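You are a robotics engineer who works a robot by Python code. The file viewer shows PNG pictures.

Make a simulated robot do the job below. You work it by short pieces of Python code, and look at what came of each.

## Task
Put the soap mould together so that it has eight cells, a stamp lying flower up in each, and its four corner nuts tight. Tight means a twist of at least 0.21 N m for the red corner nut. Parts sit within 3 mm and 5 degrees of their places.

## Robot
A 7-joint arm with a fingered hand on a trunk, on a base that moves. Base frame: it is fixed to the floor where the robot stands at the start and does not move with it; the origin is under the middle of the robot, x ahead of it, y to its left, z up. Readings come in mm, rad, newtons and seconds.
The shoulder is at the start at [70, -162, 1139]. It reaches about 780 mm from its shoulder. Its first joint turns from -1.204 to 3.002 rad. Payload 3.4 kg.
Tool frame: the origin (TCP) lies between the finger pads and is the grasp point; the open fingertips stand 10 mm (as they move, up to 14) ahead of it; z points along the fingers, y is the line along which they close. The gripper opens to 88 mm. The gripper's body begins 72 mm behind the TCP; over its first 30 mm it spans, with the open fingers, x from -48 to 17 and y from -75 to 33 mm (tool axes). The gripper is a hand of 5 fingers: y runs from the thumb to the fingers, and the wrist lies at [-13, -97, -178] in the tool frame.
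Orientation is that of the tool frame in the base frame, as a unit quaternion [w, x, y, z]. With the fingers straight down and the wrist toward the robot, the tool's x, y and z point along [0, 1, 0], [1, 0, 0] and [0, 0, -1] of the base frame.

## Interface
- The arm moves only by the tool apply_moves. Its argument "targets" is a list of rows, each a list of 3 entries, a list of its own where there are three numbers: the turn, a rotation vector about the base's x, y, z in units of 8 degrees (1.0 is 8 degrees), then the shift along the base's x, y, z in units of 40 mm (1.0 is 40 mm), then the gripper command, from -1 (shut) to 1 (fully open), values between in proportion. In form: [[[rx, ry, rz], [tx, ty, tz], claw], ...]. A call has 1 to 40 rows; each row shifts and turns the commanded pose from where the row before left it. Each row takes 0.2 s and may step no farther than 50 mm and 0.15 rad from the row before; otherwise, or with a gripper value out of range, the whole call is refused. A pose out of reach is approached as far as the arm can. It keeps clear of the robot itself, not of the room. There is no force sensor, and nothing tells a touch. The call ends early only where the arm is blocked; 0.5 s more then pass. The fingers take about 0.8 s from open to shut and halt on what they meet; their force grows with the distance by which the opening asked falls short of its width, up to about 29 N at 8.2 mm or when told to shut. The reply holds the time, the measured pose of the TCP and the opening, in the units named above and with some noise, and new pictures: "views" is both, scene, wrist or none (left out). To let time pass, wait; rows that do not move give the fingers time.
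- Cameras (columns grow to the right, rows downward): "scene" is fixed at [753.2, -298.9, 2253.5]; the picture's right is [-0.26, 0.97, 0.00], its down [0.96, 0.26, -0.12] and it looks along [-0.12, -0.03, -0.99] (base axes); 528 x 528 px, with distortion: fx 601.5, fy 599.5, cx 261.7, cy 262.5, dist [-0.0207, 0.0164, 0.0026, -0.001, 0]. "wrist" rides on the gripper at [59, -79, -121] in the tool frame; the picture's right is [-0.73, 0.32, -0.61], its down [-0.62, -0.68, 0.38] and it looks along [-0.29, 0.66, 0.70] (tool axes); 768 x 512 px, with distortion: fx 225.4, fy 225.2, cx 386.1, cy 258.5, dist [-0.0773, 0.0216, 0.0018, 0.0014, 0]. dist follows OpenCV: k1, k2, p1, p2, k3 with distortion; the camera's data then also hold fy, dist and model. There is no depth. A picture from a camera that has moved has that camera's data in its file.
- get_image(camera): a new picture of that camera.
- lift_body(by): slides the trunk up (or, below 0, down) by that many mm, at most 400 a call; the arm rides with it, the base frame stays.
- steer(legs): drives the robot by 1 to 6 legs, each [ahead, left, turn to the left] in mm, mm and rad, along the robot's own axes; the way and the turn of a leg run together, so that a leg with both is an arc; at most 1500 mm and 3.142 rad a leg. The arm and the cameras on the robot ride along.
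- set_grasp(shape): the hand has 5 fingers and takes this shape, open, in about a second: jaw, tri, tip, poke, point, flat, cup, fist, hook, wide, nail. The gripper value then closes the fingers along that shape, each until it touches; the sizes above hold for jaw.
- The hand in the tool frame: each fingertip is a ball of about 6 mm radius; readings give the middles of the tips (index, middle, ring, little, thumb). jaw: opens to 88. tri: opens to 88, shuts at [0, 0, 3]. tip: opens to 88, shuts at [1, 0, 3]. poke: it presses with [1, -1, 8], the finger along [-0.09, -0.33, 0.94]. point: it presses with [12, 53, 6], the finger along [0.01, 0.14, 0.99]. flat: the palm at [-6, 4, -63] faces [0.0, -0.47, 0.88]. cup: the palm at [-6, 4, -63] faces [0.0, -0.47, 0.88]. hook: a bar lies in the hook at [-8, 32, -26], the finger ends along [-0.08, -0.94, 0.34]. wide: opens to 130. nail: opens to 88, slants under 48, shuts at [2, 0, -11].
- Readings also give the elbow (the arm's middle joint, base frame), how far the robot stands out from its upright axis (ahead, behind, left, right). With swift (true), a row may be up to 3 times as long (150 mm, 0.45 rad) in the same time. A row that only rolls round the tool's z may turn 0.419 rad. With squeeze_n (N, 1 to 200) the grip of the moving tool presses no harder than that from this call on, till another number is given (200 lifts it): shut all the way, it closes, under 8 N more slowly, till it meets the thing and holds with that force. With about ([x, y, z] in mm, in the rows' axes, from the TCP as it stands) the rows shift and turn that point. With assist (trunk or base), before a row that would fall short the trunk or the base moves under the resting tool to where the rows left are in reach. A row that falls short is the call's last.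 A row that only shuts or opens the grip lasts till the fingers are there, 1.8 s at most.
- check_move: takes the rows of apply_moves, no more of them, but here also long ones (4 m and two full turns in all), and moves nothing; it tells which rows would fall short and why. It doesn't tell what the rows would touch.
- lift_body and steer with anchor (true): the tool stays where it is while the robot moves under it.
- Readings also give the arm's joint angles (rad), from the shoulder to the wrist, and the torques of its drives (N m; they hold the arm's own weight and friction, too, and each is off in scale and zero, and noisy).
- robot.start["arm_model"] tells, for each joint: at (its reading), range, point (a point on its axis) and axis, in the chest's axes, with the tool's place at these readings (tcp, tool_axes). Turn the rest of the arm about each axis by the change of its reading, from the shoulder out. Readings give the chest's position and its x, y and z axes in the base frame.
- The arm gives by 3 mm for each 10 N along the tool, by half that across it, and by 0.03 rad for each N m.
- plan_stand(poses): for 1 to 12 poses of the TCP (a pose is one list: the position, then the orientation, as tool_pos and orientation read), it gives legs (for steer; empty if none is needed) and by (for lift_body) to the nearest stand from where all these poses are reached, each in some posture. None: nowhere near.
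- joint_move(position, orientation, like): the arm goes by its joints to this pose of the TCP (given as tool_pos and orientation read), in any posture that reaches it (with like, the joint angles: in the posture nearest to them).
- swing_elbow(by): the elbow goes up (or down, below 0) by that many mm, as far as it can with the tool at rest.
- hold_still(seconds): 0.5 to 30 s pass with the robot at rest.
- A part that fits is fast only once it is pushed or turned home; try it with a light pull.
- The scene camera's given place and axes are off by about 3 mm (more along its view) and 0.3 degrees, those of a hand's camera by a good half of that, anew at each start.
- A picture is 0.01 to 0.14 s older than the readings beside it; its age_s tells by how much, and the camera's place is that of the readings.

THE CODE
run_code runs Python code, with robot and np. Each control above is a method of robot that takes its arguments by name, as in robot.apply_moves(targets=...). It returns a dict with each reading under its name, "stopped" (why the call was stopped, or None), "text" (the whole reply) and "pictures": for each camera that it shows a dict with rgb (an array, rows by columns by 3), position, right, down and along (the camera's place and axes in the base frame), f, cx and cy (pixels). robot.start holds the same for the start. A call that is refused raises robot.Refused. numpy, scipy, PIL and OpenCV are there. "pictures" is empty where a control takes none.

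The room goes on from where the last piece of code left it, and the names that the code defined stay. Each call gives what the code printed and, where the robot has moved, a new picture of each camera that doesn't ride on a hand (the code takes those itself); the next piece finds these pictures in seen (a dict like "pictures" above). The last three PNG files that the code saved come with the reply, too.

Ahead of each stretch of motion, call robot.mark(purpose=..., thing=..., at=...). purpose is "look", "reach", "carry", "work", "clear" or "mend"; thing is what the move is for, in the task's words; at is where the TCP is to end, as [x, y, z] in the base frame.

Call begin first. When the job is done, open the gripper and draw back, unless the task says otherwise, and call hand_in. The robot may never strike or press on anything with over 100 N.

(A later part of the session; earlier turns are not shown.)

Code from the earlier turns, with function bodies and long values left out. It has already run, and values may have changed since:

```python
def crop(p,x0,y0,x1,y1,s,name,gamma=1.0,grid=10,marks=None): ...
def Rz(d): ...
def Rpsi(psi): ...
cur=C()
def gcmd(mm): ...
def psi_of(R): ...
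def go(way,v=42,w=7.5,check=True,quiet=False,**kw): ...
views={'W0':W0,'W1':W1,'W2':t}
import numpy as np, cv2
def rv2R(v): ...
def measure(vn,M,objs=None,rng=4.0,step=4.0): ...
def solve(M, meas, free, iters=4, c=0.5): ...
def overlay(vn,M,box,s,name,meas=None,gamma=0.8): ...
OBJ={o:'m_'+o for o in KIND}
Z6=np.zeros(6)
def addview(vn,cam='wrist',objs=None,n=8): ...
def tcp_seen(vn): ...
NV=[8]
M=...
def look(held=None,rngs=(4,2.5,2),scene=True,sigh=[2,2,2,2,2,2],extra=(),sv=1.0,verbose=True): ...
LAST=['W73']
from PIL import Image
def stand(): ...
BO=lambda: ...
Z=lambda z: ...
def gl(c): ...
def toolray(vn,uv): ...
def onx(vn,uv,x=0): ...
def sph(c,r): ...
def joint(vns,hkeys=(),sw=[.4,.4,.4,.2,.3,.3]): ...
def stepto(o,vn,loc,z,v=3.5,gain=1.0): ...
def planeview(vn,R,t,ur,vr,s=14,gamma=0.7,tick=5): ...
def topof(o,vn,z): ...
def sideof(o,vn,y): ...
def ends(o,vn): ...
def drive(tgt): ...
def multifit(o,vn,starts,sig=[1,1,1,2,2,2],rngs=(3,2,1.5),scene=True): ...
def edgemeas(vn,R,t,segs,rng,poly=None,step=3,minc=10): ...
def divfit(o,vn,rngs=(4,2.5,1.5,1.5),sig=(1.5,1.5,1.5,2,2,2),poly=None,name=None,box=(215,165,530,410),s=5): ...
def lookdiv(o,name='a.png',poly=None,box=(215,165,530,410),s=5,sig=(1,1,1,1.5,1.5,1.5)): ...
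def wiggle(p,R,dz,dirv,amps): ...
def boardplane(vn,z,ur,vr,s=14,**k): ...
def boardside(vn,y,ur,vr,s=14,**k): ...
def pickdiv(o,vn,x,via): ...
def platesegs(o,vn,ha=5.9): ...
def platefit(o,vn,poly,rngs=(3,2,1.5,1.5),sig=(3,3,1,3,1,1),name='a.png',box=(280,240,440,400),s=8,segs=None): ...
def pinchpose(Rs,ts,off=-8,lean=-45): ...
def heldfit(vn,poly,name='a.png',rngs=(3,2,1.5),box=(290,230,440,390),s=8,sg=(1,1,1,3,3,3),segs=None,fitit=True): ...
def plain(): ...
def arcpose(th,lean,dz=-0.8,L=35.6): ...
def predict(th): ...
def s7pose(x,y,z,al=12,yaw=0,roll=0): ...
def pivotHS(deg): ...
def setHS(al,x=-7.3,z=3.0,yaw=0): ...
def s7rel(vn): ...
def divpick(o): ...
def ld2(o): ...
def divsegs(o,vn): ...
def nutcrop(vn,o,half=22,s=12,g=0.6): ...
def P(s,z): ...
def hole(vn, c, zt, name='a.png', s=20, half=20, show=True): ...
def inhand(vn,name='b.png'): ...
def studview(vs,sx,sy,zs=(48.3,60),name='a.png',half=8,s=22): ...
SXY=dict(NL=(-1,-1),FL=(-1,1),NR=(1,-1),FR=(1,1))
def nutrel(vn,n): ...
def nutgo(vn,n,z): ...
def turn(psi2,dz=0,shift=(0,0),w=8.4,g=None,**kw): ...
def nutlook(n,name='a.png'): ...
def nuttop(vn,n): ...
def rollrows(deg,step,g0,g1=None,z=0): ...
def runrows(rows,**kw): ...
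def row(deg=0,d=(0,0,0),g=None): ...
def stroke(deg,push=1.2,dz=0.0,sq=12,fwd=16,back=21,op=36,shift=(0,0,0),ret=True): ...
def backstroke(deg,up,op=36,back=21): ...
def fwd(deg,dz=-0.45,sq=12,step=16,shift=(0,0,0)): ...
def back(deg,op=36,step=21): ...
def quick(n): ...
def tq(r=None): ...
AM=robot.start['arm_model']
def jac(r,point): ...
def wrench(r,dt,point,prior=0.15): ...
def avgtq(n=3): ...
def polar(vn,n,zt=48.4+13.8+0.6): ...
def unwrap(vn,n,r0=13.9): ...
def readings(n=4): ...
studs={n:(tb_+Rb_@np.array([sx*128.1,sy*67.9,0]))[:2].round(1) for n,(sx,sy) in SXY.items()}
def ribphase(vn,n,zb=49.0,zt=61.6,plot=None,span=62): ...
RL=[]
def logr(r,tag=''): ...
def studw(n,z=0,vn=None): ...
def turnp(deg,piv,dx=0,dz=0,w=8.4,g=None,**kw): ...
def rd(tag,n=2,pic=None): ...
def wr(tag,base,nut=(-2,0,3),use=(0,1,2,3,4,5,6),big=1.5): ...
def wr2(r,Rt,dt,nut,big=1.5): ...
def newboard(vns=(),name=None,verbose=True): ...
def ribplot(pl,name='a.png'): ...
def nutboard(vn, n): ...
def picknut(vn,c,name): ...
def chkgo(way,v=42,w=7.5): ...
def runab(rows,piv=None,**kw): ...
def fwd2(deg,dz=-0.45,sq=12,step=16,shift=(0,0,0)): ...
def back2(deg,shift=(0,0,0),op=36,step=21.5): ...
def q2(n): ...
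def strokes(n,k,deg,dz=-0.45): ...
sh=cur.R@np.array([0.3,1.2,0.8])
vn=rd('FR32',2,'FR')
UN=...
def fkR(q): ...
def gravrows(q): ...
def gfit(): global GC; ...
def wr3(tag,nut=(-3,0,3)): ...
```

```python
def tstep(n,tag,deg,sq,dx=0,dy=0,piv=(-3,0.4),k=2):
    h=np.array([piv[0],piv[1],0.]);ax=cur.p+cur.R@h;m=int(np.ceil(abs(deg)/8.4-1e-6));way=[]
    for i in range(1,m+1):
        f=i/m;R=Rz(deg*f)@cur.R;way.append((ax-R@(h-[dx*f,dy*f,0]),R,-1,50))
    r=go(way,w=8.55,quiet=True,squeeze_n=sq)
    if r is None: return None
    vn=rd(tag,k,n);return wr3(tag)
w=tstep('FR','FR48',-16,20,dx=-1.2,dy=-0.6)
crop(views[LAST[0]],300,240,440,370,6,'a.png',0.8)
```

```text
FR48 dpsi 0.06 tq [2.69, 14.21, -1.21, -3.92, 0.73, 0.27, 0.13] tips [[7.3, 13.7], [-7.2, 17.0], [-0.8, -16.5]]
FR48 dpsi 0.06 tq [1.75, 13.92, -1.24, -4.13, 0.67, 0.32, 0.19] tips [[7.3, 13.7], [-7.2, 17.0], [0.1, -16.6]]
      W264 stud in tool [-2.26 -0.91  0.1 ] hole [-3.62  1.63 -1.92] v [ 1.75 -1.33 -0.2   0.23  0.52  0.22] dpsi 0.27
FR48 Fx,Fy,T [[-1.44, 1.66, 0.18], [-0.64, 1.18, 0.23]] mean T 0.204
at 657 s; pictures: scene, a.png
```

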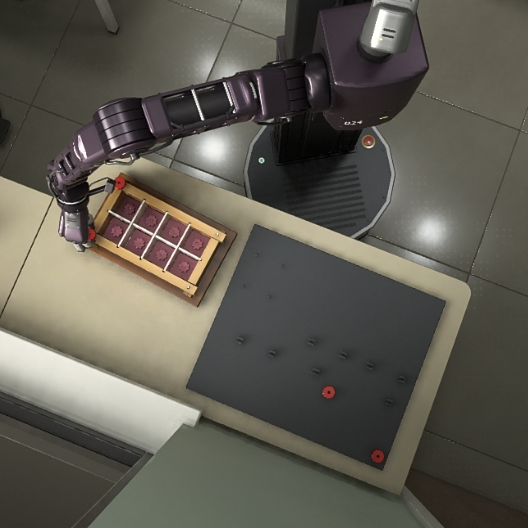

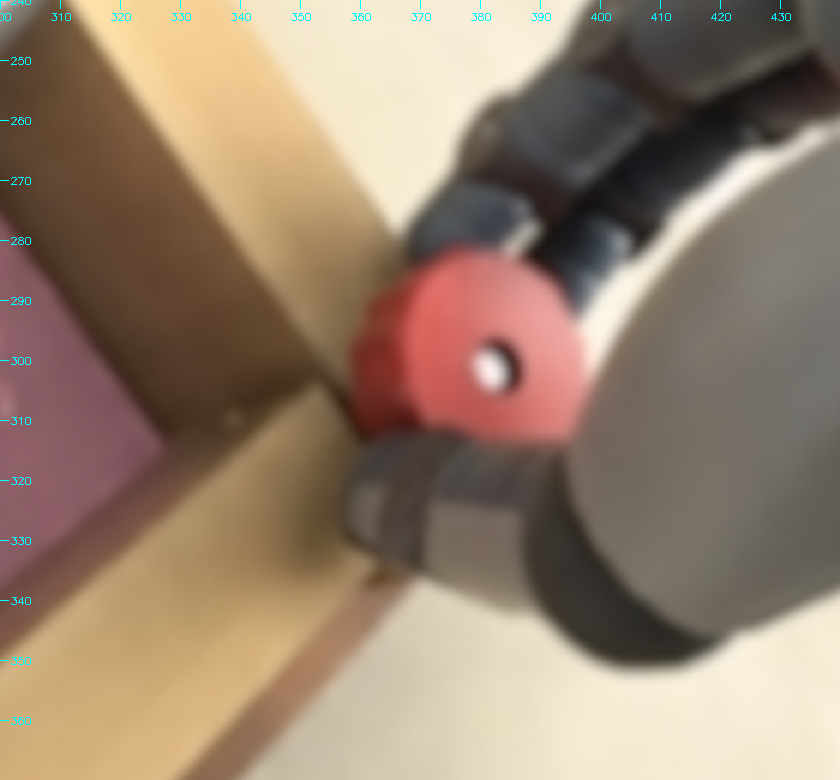

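```python
w=tstep('FR','FR64',-16,24,dy=-0.3,k=3)
crop(views[LAST[0]],300,240,440,370,6,'a.png',0.8)
```

```text
FR64 dpsi -0.24 tq [1.41, 12.78, -2.65, -1.77, -0.17, 0.02, 0.05] tips [[7.2, 6.9], [-6.8, 6.7], [10.0, 4.0]]
FR64 dpsi -0.24 tq [0.95, 12.15, -2.84, -0.87, -0.22, -0.18, -0.02] tips [[5.3, 7.5], [-7.8, 4.7], [7.8, 4.5]]
FR64 dpsi -0.33 tq [1.52, 11.9, -2.14, -1.43, -0.23, 0.11, 0.07] tips [[8.0, 8.7], [-7.2, 2.5], [7.6, 5.8]]
      W265 stud in tool [-4.68 -5.6   1.03] hole [-10.8    1.57  -1.94] v [ 2.46  1.84  0.88  0.24 -0.17  0.5 ] dpsi 0.21
FR64 Fx,Fy,T [[1.39, -4.92, 0.03], [0.45, -5.6, -0.01], [2.2, -5.18, 0.03]] mean T 0.015
at 659 s; pictures: scene, a.png
```

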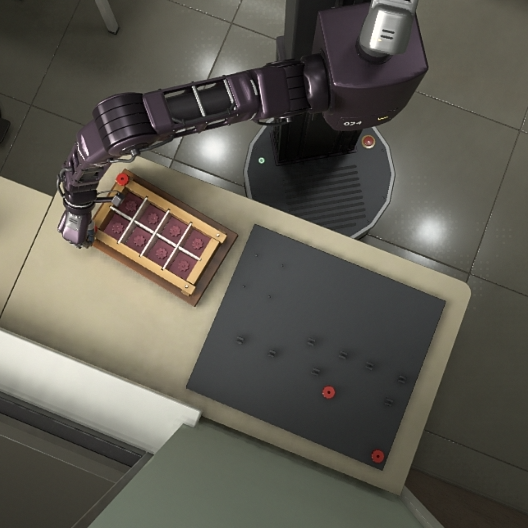

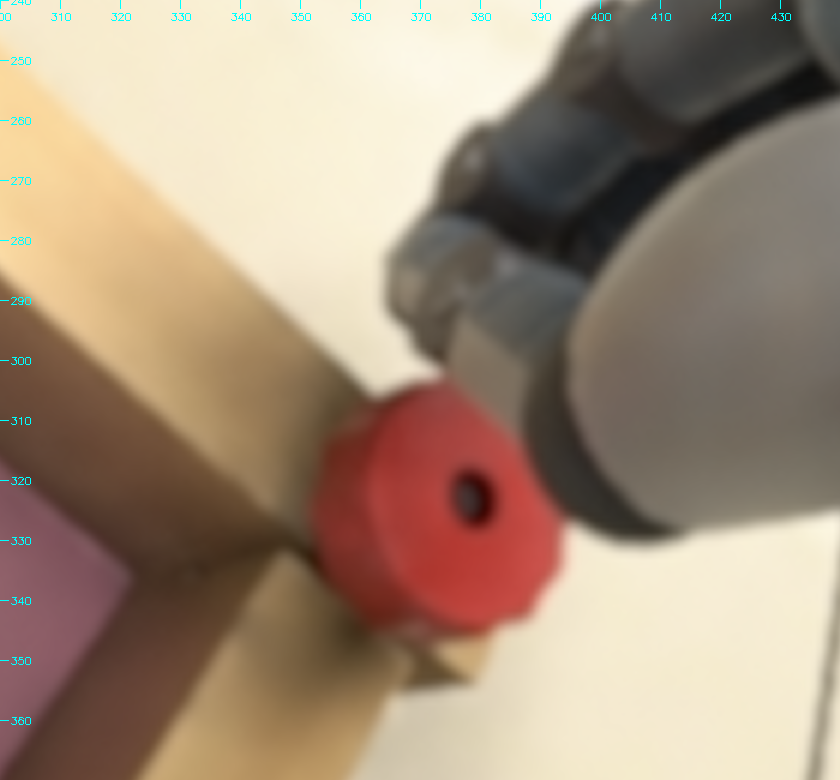

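```python
def newboard2(d0=(0,0,0),vns=(),name=None):
    old=OBJ['board'];k='w_board_%d'%NV[0];M[k]=M[old].copy();M[k][[0,1,3]]+=d0;OBJ['board']=k
    n=NV[0];NV[0]+=1;sn='S%d'%n;addview(sn,'scene',dict(OBJ),n=4)
    for v in vns: views[v]['objs']['board']=k
    for sig,rng in((10,4),(10,3),(5,2),(3,1.5),(3,1.2)):
        fr={k:([sig,sig,0,4,0,0],M[k].copy())}
        me={sn:measure(sn,M,rng=rng,objs=BO())};SD,st=solve(M,me,fr,c=.5 if rng>2 else .35)
    print(sn,M[k][:4].round(2),'change',(M[k]-M[old])[[0,1,3]].round(2),'from start',(M[k]-M['w_board'])[[0,1,3]].round(1),st)
    for v in vns:
        M['v_'+v][:]=0
        for rng in (4,3,2,2):
            me={v:measure(v,M,rng=rng)};SD,st=solve(M,me,{'v_'+v:([1.5,1.5,1.5,.15,.15,.15],Z6)},iters=3,c=max(0.35,rng/6))
        print(v,st,M['v_'+v].round(2))
    if name: overlay(sn,M,(60,160,250,310),6,name,1)
    for n in SXY: studs[n]=studw(n,0,sn)[:2].round(1)
    return sn
sn=newboard2((-5,3,-2),['W265'],'b.png')
ps,Rs=tcp_seen('W265');print((Rs.T@(studw('FR',59.4,'W265')-ps)).round(2),nuttop('W265','FR'),psi_of(cur.R),studs,cur.r['fingertips'])
crop(views['W265'],280,200,480,390,5,'a.png',0.8)
```

```text
S266 [ 591.23 -605.29  839.79 -105.67] change [-5.01  0.02 -2.82] from start [ 2.8 10.1 -5.5] {'S266': (544, 0.28)}
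W265 {'W265': (869, 0.44)} [ 0.29 -0.05  0.79  0.    0.34  0.09]
[ -6.19 -14.77   1.56] (np.float64(49.0), -0.34) -9.000000000000115 {'NL': array([ 560.4, -463.6]), 'FL': array([ 691.2, -500.3]), 'NR': array([ 491.3, -710.3]), 'FR': array([ 622., -747.])} [[8.0, 8.7, 4.0], [-7.2, 2.5, -0.4], [-20.4, -3.9, -55.3], [-31.3, -5.6, -59.4], [7.6, 5.8, -2.7]]
at 659 s; pictures: b.png, a.png
```

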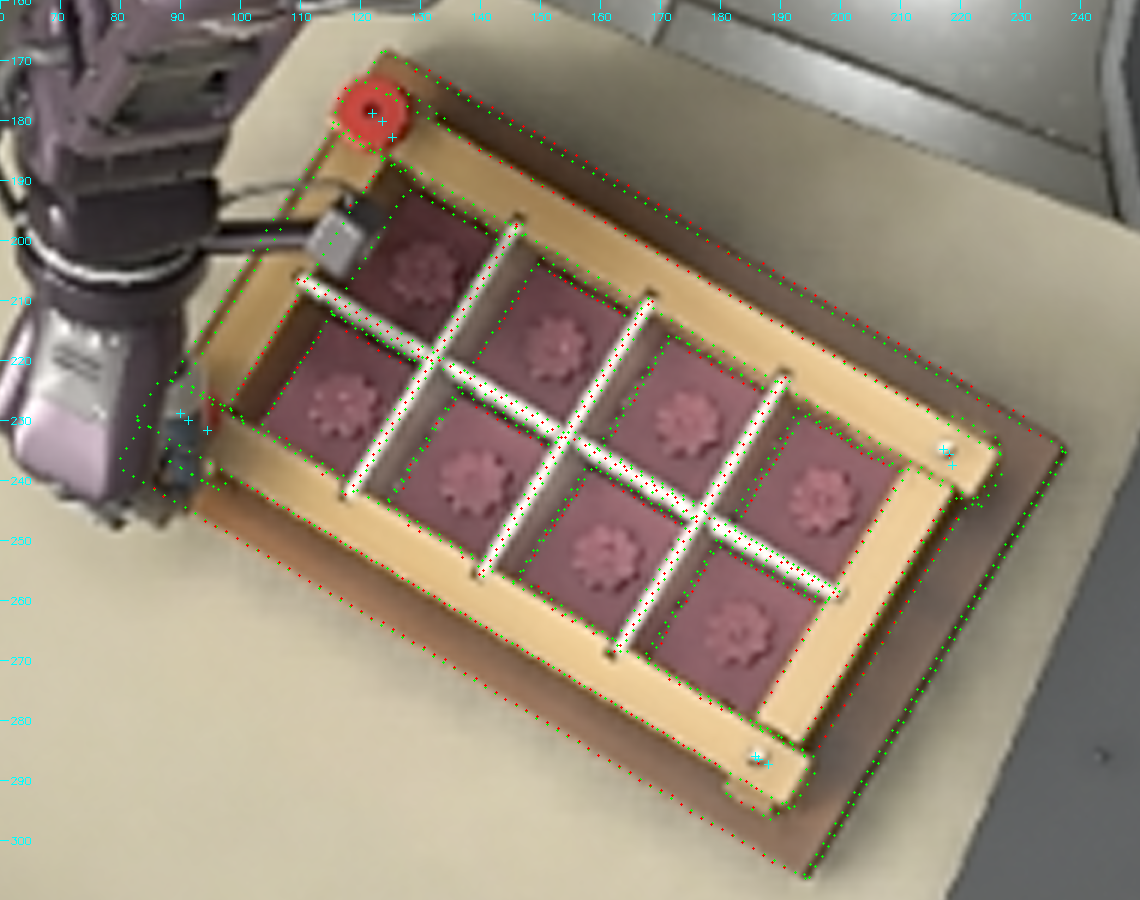

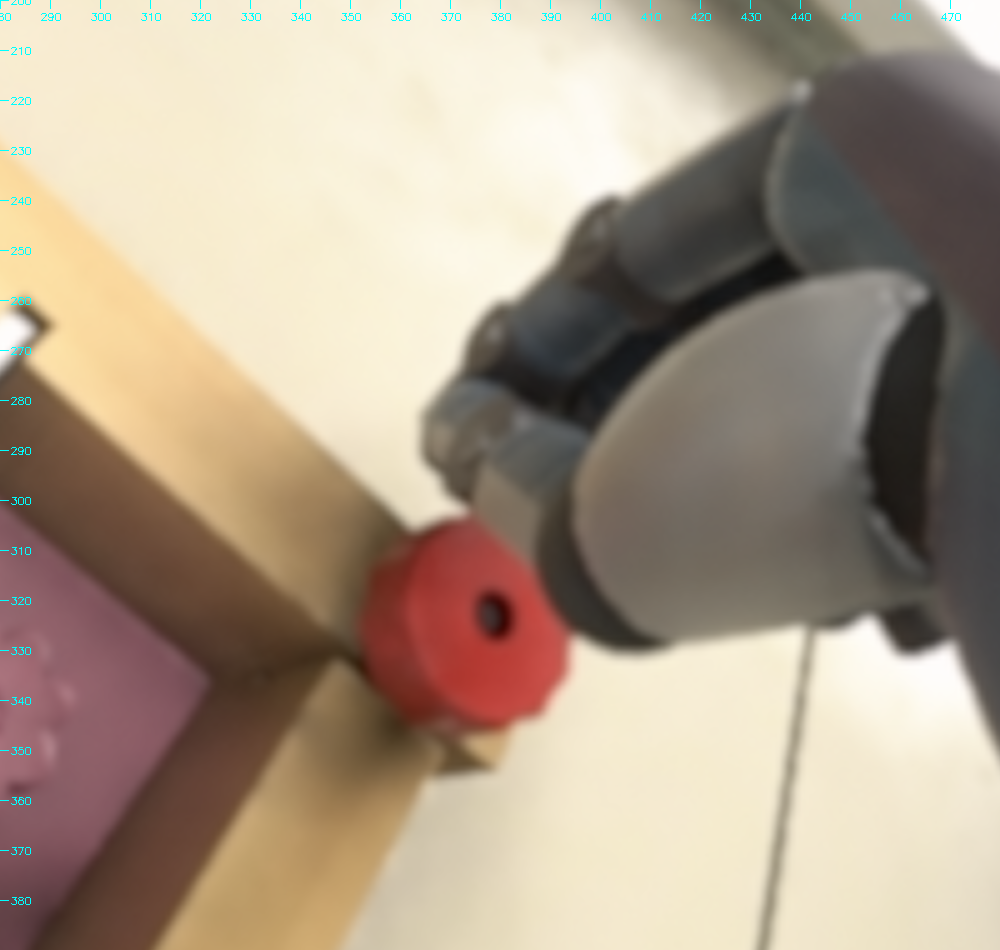

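```python
for x in RL:
    r=x[1];print(x[0],r['time'],r['finger_gap'],np.array(r['fingertips'])[[0,1,4]].tolist(),r['joint torques'][:4])
ims=[]
for vn in ['W226','W227','W229','W230','W232','W235','W262','W263','W264']:
    V=views[vn];im=V['rgb'][245:365,340:460].astype(np.float32);im=(255*(np.clip(im,0,255)/255)**0.6).astype(np.uint8);im=cv2.resize(im,None,fx=4,fy=4,interpolation=cv2.INTER_CUBIC)
    im[::40,::4]=(0,255,0);im[::4,::40]=(0,255,0);cv2.putText(im,vn,(4,16),0,0.6,(0,255,255),2);ims.append(im)
Image.fromarray(np.vstack([np.hstack(ims[i:i+3]) for i in(0,3,6)])).save('a.png')
```

```text
open 557.5 34.3 [[6.4, 22.5, 2.7], [-6.7, 23.1, 2.2], [-0.1, -24.5, 1.9]] [0.44, 12.83, -2.03, -2.42]
open 558.0 35.5 [[6.8, 23.7, 2.7], [-6.7, 23.1, 2.2], [-0.1, -24.5, 1.9]] [0.13, 13.65, -2.54, -2.63]
open 558.5 35.5 [[6.8, 23.7, 2.7], [-6.7, 23.1, 2.2], [-0.1, -24.5, 1.9]] [-0.06, 13.48, -2.19, -2.53]
shut 559.6 22.1 [[6.8, 14.5, 2.9], [-7.0, 15.1, 2.8], [-0.1, -17.8, 1.5]] [0.27, 13.37, -1.7, -2.29]
shut 560.1 19.6 [[7.3, 14.9, 4.0], [-8.4, 15.2, 3.5], [-1.2, -17.4, 2.1]] [0.3, 13.63, -1.56, -2.94]
t8 560.7 18.6 [[7.3, 14.9, 4.0], [-8.4, 15.2, 3.5], [-2.9, -18.1, 1.7]] [0.73, 13.91, -2.24, -3.17]
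t8 561.2 18.5 [[7.3, 14.9, 4.0], [-8.4, 15.2, 3.5], [-2.9, -18.1, 1.7]] [-0.1, 14.24, -2.11, -3.47]
t16 561.8 18.5 [[7.0, 13.3, 3.2], [-8.3, 15.8, 3.0], [-0.4, -17.9, 2.2]] [0.58, 14.54, -2.26, -3.48]
t16 562.3 18.5 [[7.0, 13.3, 3.2], [-8.3, 15.8, 3.0], [-0.4, -17.9, 2.2]] [0.17, 14.09, -2.1, -3.84]
t24 562.9 17.0 [[7.7, 11.7, 2.2], [-4.4, 15.8, 3.3], [-1.3, -17.4, 1.7]] [0.34, 14.8, -2.44, -4.15]
t24 563.4 16.9 [[7.7, 11.7, 2.2], [-4.1, 15.9, 2.6], [-1.3, -17.4, 1.7]] [-0.06, 14.59, -2.32, -4.1]
t32 564.1 16.8 [[7.5, 13.1, 3.2], [-4.1, 15.9, 2.6], [-1.3, -17.4, 1.7]] [-0.06, 14.57, -2.31, -3.83]
t32 564.6 16.5 [[7.5, 13.1, 3.2], [-4.1, 15.9, 2.6], [-1.3, -17.4, 1.7]] [-0.33, 14.16, -2.5, -4.08]
open2 566.0 40.6 [[6.8, 26.5, 2.7], [-6.7, 25.7, 3.7], [0.1, -26.7, 1.4]] [-0.33, 13.27, -2.23, -2.14]
open2 566.5 40.4 [[6.8, 26.5, 2.7], [-6.7, 25.7, 3.7], [0.1, -26.7, 1.4]] [-0.34, 12.92, -2.15, -2.25]
open2 567.0 40.4 [[6.8, 26.5, 2.7], [-6.7, 25.7, 3.7], [0.1, -26.7, 1.4]] [-0.26, 12.98, -2.18, -2.24]
f22 569.5 13.7 [[11.4, 10.0, 1.9], [-9.1, 14.4, 2.5], [-5.8, -16.9, 3.0]] [0.79, 13.69, -1.38, -2.41]
f22 570.0 15.7 [[2.4, 14.2, 3.4], [-10.0, 13.0, 2.9], [-5.9, -18.3, 1.9]] [-0.3, 13.45, -1.57, -1.64]
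f22 570.5 15.4 [[2.4, 14.2, 3.4], [-5.8, 12.2, 2.0], [-1.7, -19.2, 2.1]] [0.89, 12.11, 0.03, 0.82]
open3 571.9 42.4 [[6.6, 27.5, 3.2], [-8.1, 26.7, 2.9], [0.0, -27.5, 2.9]] [-0.32, 12.61, -2.0, -2.02]
open3 572.4 42.4 [[6.6, 27.5, 3.2], [-8.1, 26.7, 2.9], [0.0, -27.5, 2.9]] [-0.27, 12.85, -1.96, -2.0]
pre 587.9 19.9 [[7.9, 14.0, 2.9], [-6.7, 15.7, 3.0], [-0.3, -17.7, 2.4]] [0.22, 5.06, 2.85, -2.51]
on 589.0 19.9 [[7.9, 14.0, 2.9], [-6.7, 15.7, 3.0], [-0.3, -17.7, 2.4]] [0.05, 5.1, 3.0, -2.59]
on2 589.9 20.1 [[8.2, 15.2, 3.0], [-6.6, 15.7, 3.4], [-0.3, -17.7, 2.4]] [-0.18, 5.39, 2.15, -3.3]
s1 595.0 18.6 [[7.5, 14.3, 3.8], [-8.3, 16.2, 4.6], [-0.3, -17.7, 2.4]] [6.82, 6.76, -2.6, -3.09]
FRo 651.4 30.9 [[7.0, 22.0, 3.3], [-8.1, 22.2, 2.5], [0.0, -21.6, 2.5]] [2.52, 12.87, -1.07, -3.76]
FR32 654.3 16.0 [[7.2, 13.1, 3.2], [-4.0, 16.7, 2.8], [-3.2, -16.3, 2.7]] [2.74, 15.01, -0.58, -4.52]
FR32 654.8 16.8 [[7.2, 13.1, 3.2], [-9.9, 16.4, 3.2], [-1.8, -17.2, 1.7]] [2.23, 13.96, -0.49, -4.74]
FR48 656.0 15.9 [[7.3, 13.7, 2.7], [-7.2, 17.0, 3.1], [-0.8, -16.5, 1.8]] [2.69, 14.21, -1.21, -3.92]
FR48 656.5 16.2 [[7.3, 13.7, 2.7], [-7.2, 17.0, 3.1], [0.1, -16.6, 1.2]] [1.75, 13.92, -1.24, -4.13]
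FR64 657.4 9.0 [[7.2, 6.9, 1.8], [-6.8, 6.7, 0.6], [10.0, 4.0, -4.3]] [1.41, 12.78, -2.65, -1.77]
FR64 658.0 4.4 [[5.3, 7.5, 3.2], [-7.8, 4.7, 1.3], [7.8, 4.5, -3.4]] [0.95, 12.15, -2.84, -0.87]
FR64 658.5 2.1 [[8.0, 8.7, 4.0], [-7.2, 2.5, -0.4], [7.6, 5.8, -2.7]] [1.52, 11.9, -2.14, -1.43]
at 659 s; pictures: a.png
```

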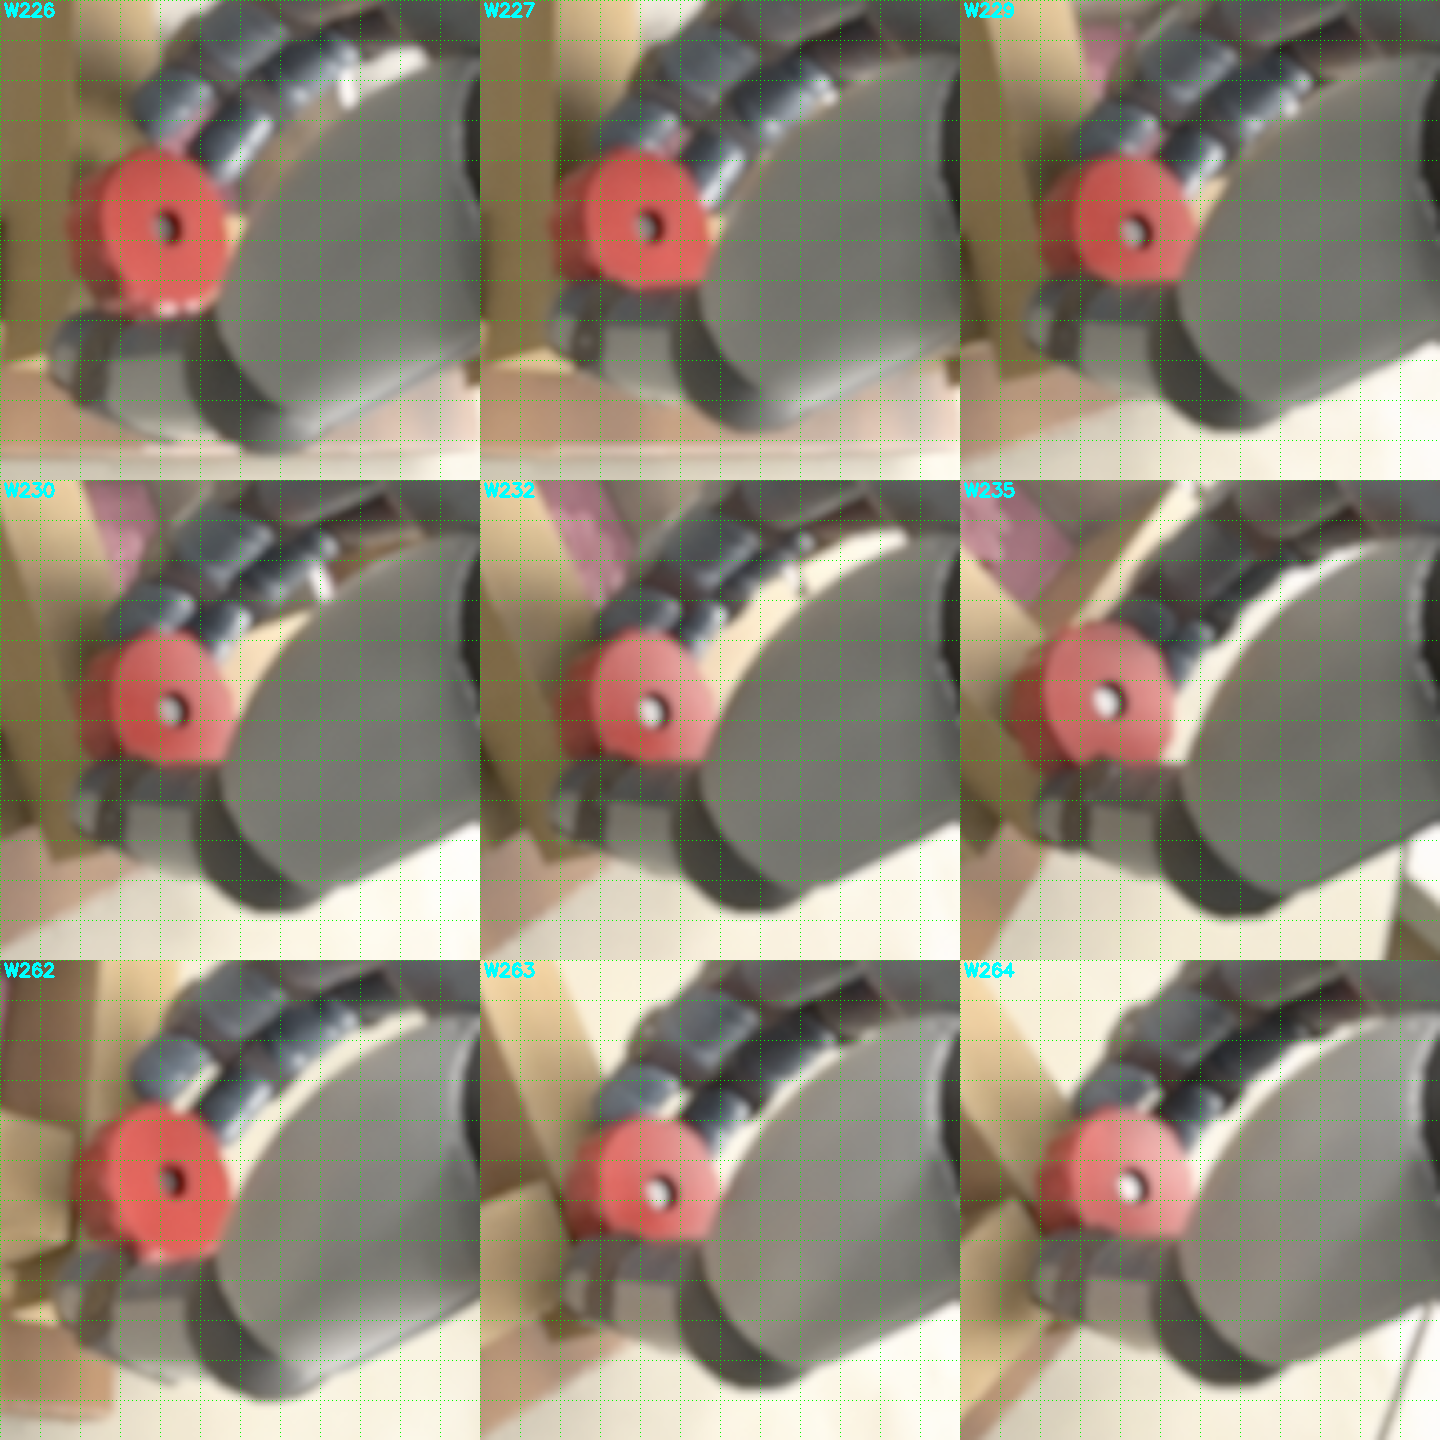

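```python
ims=[]
for vn in ['W227','W228','W229','W230','W232','W233','W263','W264']:
    V=views[vn];im=V['rgb'][276:322,350:404].astype(np.float32)
    g=np.log(im[...,0]+8);g=g-cv2.GaussianBlur(g,(0,0),3.0);g=np.clip(128+g*800,0,255).astype(np.uint8)
    a=cv2.resize(np.dstack([g]*3),None,fx=7,fy=7,interpolation=cv2.INTER_CUBIC)
    b=cv2.resize((255*(np.clip(im,0,255)/255)**0.55).astype(np.uint8),None,fx=7,fy=7,interpolation=cv2.INTER_CUBIC)
    cv2.putText(b,vn,(4,16),0,0.6,(0,255,255),2);ims.append(np.vstack([b,a]))
Image.fromarray(np.vstack([np.hstack(ims[:4]),np.hstack(ims[4:])])).save('a.png')
```

```text
at 659 s; pictures: a.png
```

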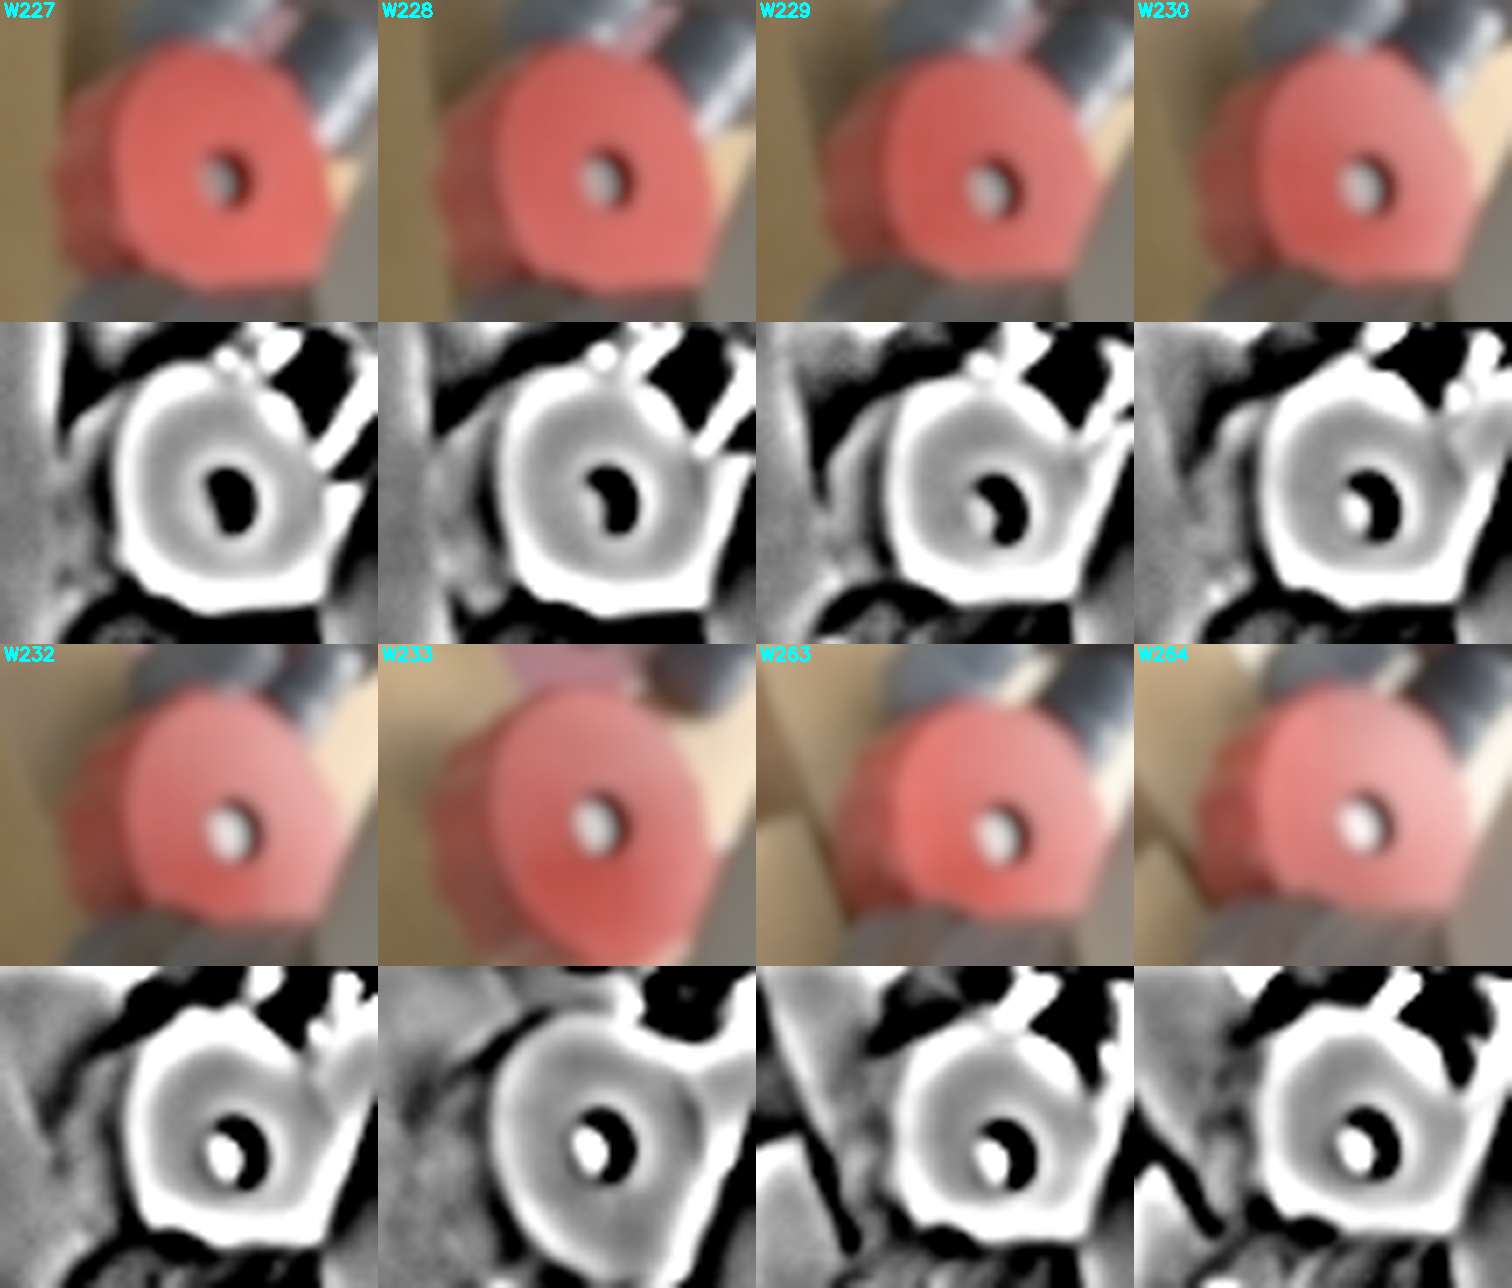

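```python
A=studw('FR',59.1,'W265');off=np.array([-1.3,1.0,-1.7])
Rn=Rpsi(40);tgt=A+off-Rn@np.array([-2.2,0.0,0])
p1=cur.p+cur.R@np.array([2,5,0])+Z(20)
robot.mark(purpose='mend',thing='red corner nut (far right): regrip',at=[float(x) for x in tgt])
way=[(p1,cur.R,-1,12),(tgt+Z(19),40,gcmd(42),14)]
ck=chkgo(way+[(tgt,40,gcmd(34),10)]);print(ck)
if 'every row' in ck:
    r=go(way,squeeze_n=15);LAST[0]=None
    vn=look(None,scene=False)
    ps,Rs=tcp_seen(vn);print((Rs.T@(studw('FR',59.4,vn)-ps)).round(2),cur.r['fingertips'],ribphase(vn,'FR'))
    c=hole(vn,studw('FR',63,vn),studw('FR',63,vn)[2],name=None);print((Rs.T@(c-ps)).round(2))
    crop(views[vn],280,220,460,390,5,'a.png',0.9)
```

```text
every row is in reach
t 661.5 pos [621.5, -745.1, 919.3] d [ 2.2 -0.8  3.1] psi 39.4 dR [ 0.2  0.1 -0.6] gap 40.5 stopped None
   q [-0.499, 1.967, -1.26, 1.148, 0.97, 1.143, 0.836] tq [1.25, 13.27, -0.92, -4.08, 0.31, 0.42, 0.07]
W267 {'W267': (792, 0.53)} {'W267': 0} [487, 492, 487, 487, 490]
   v_W267 [-0.58 -1.76  0.06  0.06  0.12 -0.18] [0.11 0.07 0.14 0.04 0.07 0.03]
[-0.63  1.22 20.97] [[6.3, 26.8, 3.7], [-7.1, 27.4, 3.3], [-21.6, -6.1, -45.6], [-30.0, -6.6, -51.7], [0.2, -27.9, 2.5]] [(np.float64(3.2), np.float64(0.13), np.float64(0.07), np.float64(11.9)), (np.float64(4.1), np.float64(0.15), np.float64(0.04), np.float64(14.7))]
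[-2.09  2.   17.36]
at 661 s; pictures: scene, a.png
```

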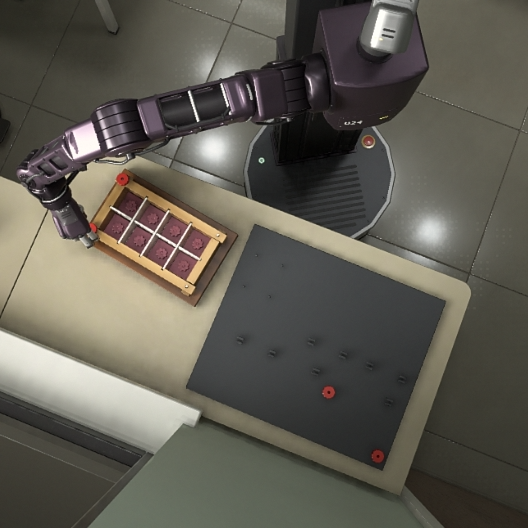

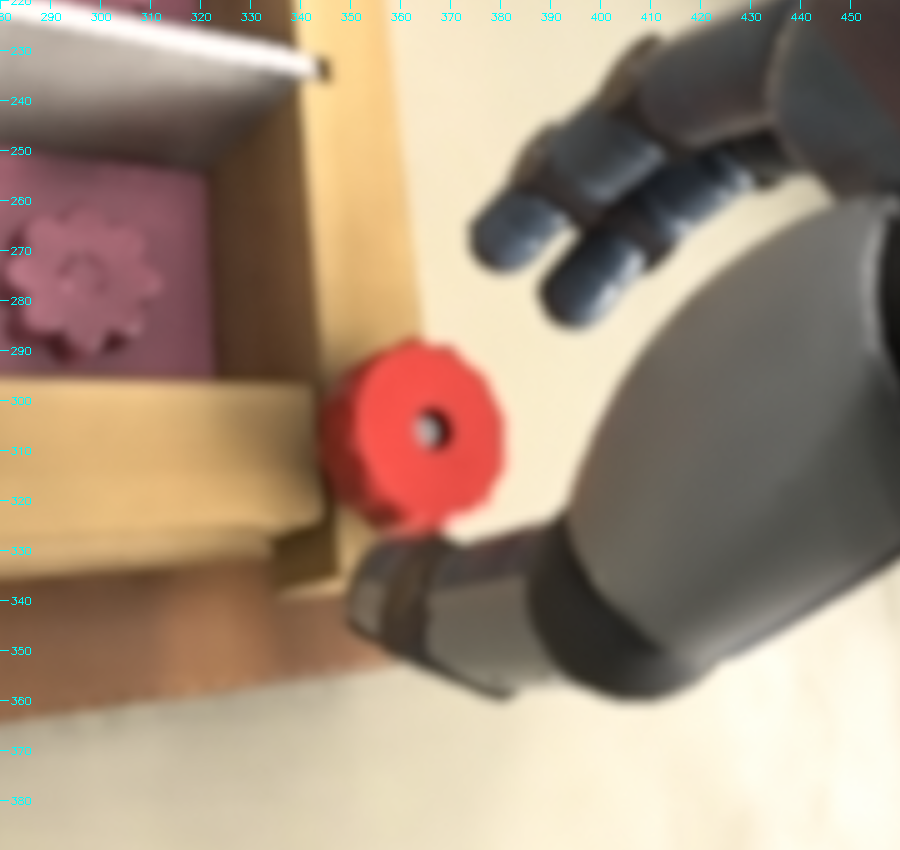

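```python
G14=gcmd(13.5)
def tstep(n,tag,deg,sq,dx=0,dy=0,piv=(-2,0),k=2,g=G14):
    h=np.array([piv[0],piv[1],0.]);ax=cur.p+cur.R@h;m=int(np.ceil(abs(deg)/8.4-1e-6));way=[];cur.g=g
    for i in range(1,m+1):
        f=i/m;R=Rz(deg*f)@cur.R;way.append((ax-R@(h-[dx*f,dy*f,0]),R,g,50))
    r=go(way,w=8.55,quiet=True,squeeze_n=sq)
    if r is None: return None
    vn=rd(tag,k,n);print('   gap',[x[1]['finger_gap'] for x in RL if x[0]==tag]);return wr3(tag)
tgt=cur.p+cur.R@np.array([0.6,1.5,21.0])
robot.mark(purpose='work',thing='red corner nut (far right): tighten',at=[float(x) for x in tgt])
r=go([(tgt,40,gcmd(34),10)],squeeze_n=15,quiet=True)
vn=rd('FRo2',1,'FR');wr3('FRo2')
ps,Rs=tcp_seen(vn);s=Rs.T@(studw('FR',59.4,vn)-ps);sh=cur.R@np.array([s[0]+1.3,s[1]+0.7,s[2]+0.2]);print(sh.round(2))
r=runrows(([row(0,sh,gcmd(34))] if np.linalg.norm(sh)>0.8 else [])+[row(0,(0,0,0),G14)],squeeze_n=18)
w=tstep('FR','FRb12',-12,18)
crop(views[LAST[0]],300,240,440,370,6,'a.png',0.8)
```

```text
FRo2 dpsi -0.41 tq [1.52, 13.12, -1.24, -3.99, 0.36, 0.39, 0.01] tips [[7.8, 23.4], [-6.8, 23.2], [0.5, -22.5]]
      W268 stud in tool [-0.78 -1.3   0.29] hole [-2.55  0.31 -1.91] v [-0.25 -0.53  2.01  0.12  0.38  0.03] dpsi -0.34
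FRo2 Fx,Fy,T [[-0.0, -0.19, -0.01]] mean T -0.010
[-0.79  0.01 -0.49]
t 663.6 pos [620.7, -744.7, 897.8] d [ 1.4 -1.9  3.1] psi 39.3 dR [ 0.2  0.1 -0.7] gap 20.3 stopped None
   q [-0.513, 1.915, -1.208, 1.126, 0.946, 1.101, 0.829] tq [1.91, 13.81, -0.57, -3.46, 0.36, 0.63, 0.07]
FRb12 dpsi -0.26 tq [2.08, 14.32, -0.68, -4.31, 0.79, 0.12, 0.05] tips [[7.9, 13.6], [-7.2, 15.9], [-2.6, -17.3]]
FRb12 dpsi -0.26 tq [1.84, 13.72, -0.62, -4.42, 0.79, 0.24, 0.07] tips [[7.9, 13.6], [-7.2, 15.9], [-2.6, -17.3]]
      W269 stud in tool [-2.03 -0.25 -2.29] hole [-4.24  2.89 -1.93] v [ 0.29 -0.75 -1.03  0.29  0.43 -0.05] dpsi -0.29
   gap [19.2, 18.9]
FRb12 Fx,Fy,T [[-2.25, 0.93, 0.12], [-1.74, 1.32, 0.12]] mean T 0.119
at 665 s; pictures: scene, a.png
```

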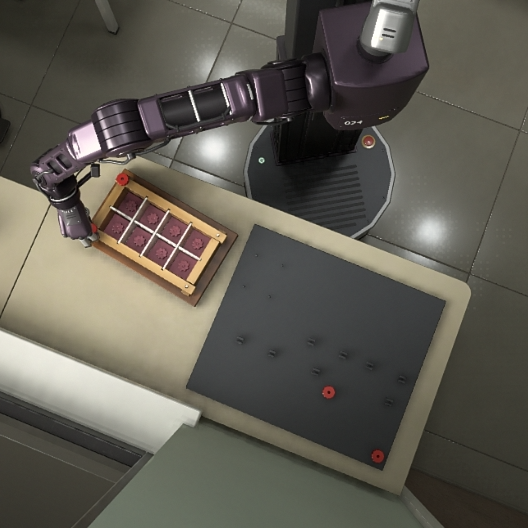

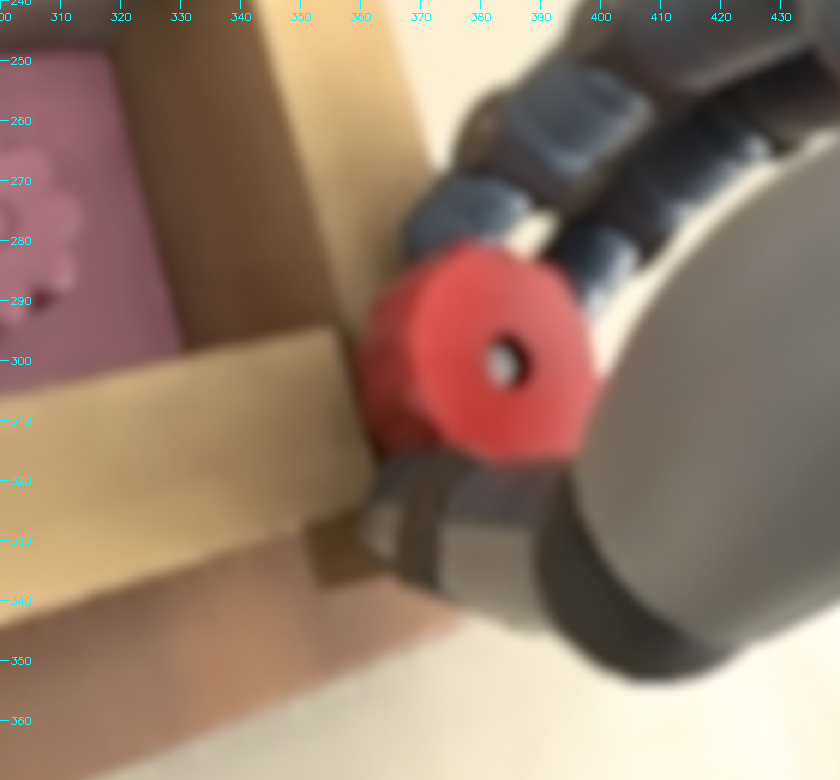

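```python
def tstep(n,tag,deg,sq,dx=0,dy=0,dz=0,piv=(-2,0),k=2,g=G14):
    h=np.array([piv[0],piv[1],0.]);ax=cur.p+cur.R@h;m=int(np.ceil(abs(deg)/8.4-1e-6));way=[];cur.g=g
    for i in range(1,m+1):
        f=i/m;R=Rz(deg*f)@cur.R;way.append((ax+Z(dz*f)-R@(h-[dx*f,dy*f,0]),R,g,50))
    r=go(way,w=8.55,quiet=True,squeeze_n=sq)
    if r is None: return None
    vn=rd(tag,k,n);print('   gap',[x[1]['finger_gap'] for x in RL if x[0]==tag]);return wr3(tag)
w=tstep('FR','FRb24',-12,21,dz=1.0)
crop(views[LAST[0]],300,240,440,370,6,'a.png',0.8)
```

```text
FRb24 dpsi 0.10 tq [2.65, 15.19, -0.81, -4.15, 1.0, 0.27, 0.21] tips [[7.0, 13.2], [-7.2, 15.9], [-4.8, -17.4]]
FRb24 dpsi 0.10 tq [1.82, 14.67, -0.49, -4.56, 0.87, 0.48, 0.19] tips [[7.0, 13.2], [-7.2, 15.9], [-4.4, -16.9]]
      W270 stud in tool [-2.3  -0.28 -1.65] hole [-4.88  2.67 -1.94] v [ 0.77 -0.83 -1.07  0.33  0.49 -0.1 ] dpsi 0.08
   gap [18.5, 18.7]
FRb24 Fx,Fy,T [[-1.85, 2.47, 0.29], [-0.77, 2.6, 0.22]] mean T 0.255
at 666 s; pictures: scene, a.png
```

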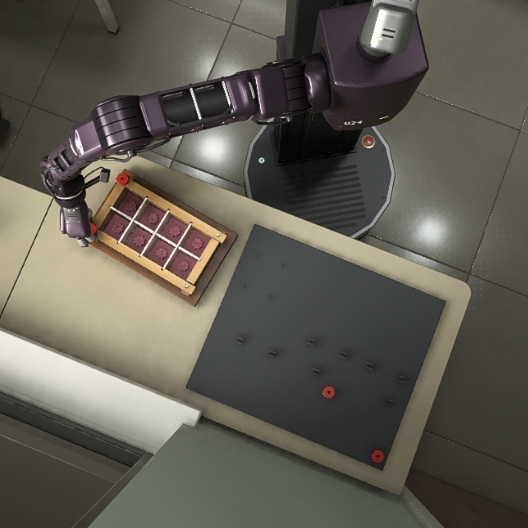

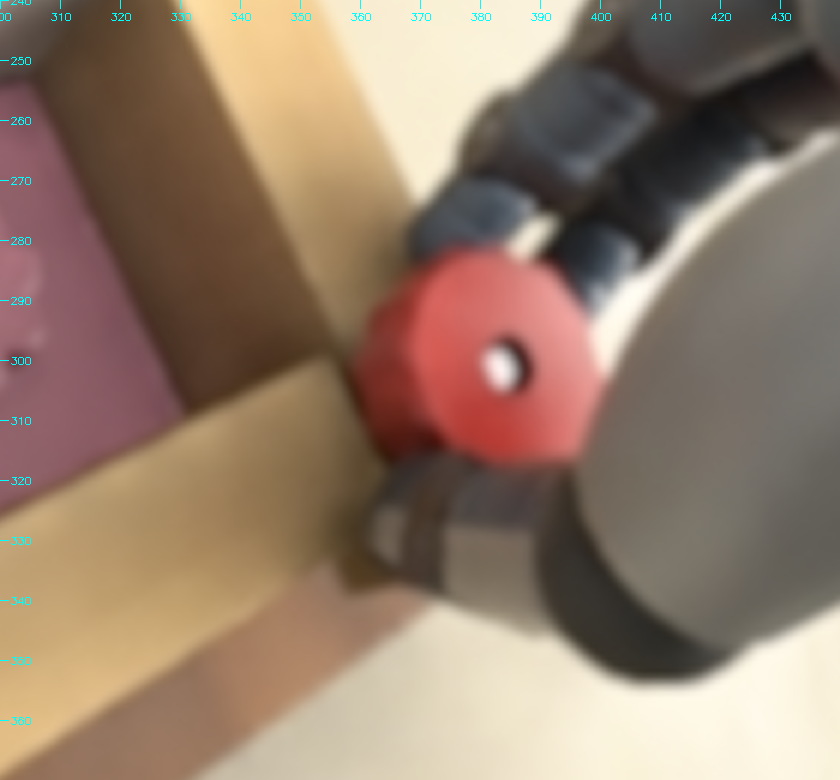

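```python
w=tstep('FR','FRb32',-8,23,k=3)
crop(views[LAST[0]],300,240,440,370,6,'a.png',0.8)
```

```text
FRb32 dpsi 0.03 tq [1.99, 15.35, -0.06, -4.6, 0.93, 0.61, 0.28] tips [[7.0, 13.2], [-7.2, 15.9], [-1.8, -17.6]]
FRb32 dpsi 0.03 tq [2.46, 15.11, -0.27, -4.46, 1.02, 0.56, 0.25] tips [[7.0, 13.2], [-7.2, 15.9], [-1.8, -17.6]]
FRb32 dpsi -0.14 tq [0.12, 14.06, -3.86, -4.37, 0.29, -0.33, -0.1] tips [[6.2, 9.2], [-9.7, 12.5], [13.4, 1.0]]
      W271 stud in tool [-4.68 -5.59 -1.98] hole [-9.4  -3.47 -1.95] v [-0.24 -0.3  -0.17  0.2   0.6   0.22] dpsi 0.04
   gap [18.5, 18.6, 16.3]
FRb32 Fx,Fy,T [[-0.25, 3.36, 0.3], [-0.99, 3.86, 0.29], [-3.11, -2.28, -0.01]] mean T 0.197
at 668 s; pictures: scene, a.png
```

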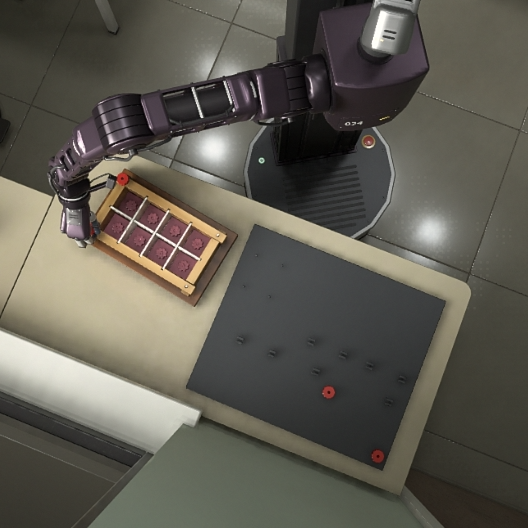

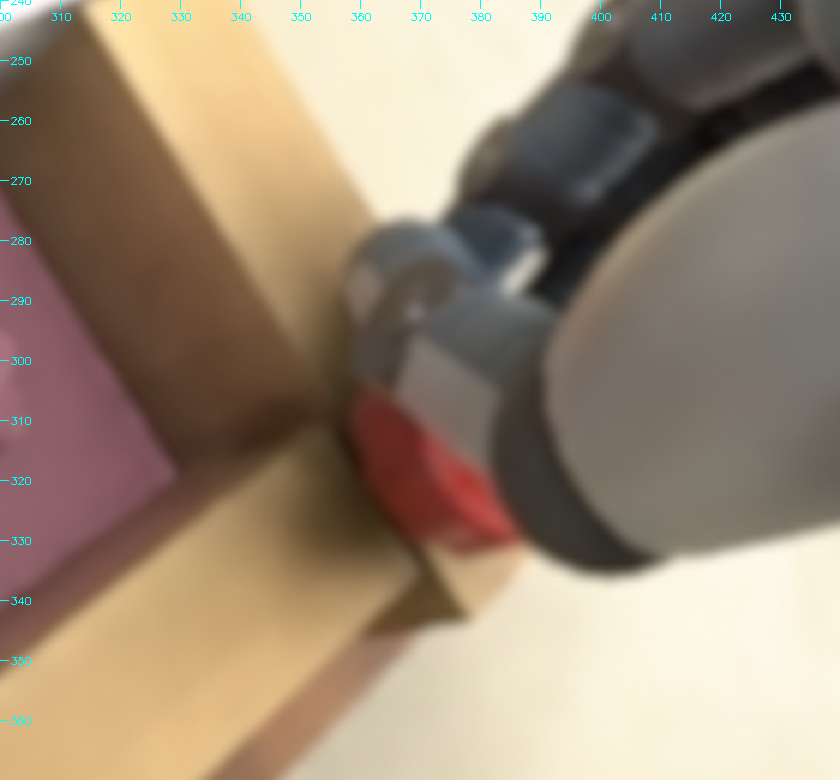

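```python
robot.mark(purpose='clear',thing='red corner nut (far right)',at=[float(cur.p[0]),float(cur.p[1])+15,965.0])
r=go([(cur.p+cur.R@np.array([1.5,2.5,0])+Z(22),cur.R,G14,11),(P(cur.p+[4,15,0],965),cur.R,gcmd(42),24)],squeeze_n=15)
sn=newboard2((-2,0,-1),[],'b.png');print(studs,stand())
LAST[0]=None;vn=look(None,scene=False);print(ribphase(vn,'FR'))
crop(views[vn],280,220,460,390,5,'a.png',0.9)
```

```text
t 669.9 pos [625.3, -728.0, 967.6] d [ 1.  -0.6  2.6] psi 7.5 dR [ 0.1 -0.1 -0.5] gap 40.7 stopped None
   q [-0.394, 2.255, -1.368, 1.604, 1.353, 0.826, 0.953] tq [1.8, 12.45, -1.31, -3.81, 0.27, 0.47, 0.05]
S272 [ 589.3  -606.74  839.79 -106.93] change [-1.93 -1.46 -1.26] from start [ 0.8  8.7 -6.8] {'S272': (571, 0.27)}
{'NL': array([ 561.6, -464.4]), 'FL': array([ 691.6, -504. ]), 'NR': array([ 487. , -709.5]), 'FR': array([ 616.9, -749.1])} (168.3, -265.7, np.float64(25.43932610380855), 1179.6)
W273 {'W273': (1118, 0.48)} {'W273': 0} [738, 740, 726, 728, 740]
   v_W273 [ 0.41 -0.13 -0.28  0.21  0.43 -0.04] [0.14 0.1  0.14 0.04 0.06 0.02]
[(np.float64(23.3), np.float64(0.17), np.float64(0.05), np.float64(12.6)), (np.float64(20.6), np.float64(0.23), np.float64(0.04), np.float64(15.5))]
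at 670 s; pictures: scene, b.png, a.png
```

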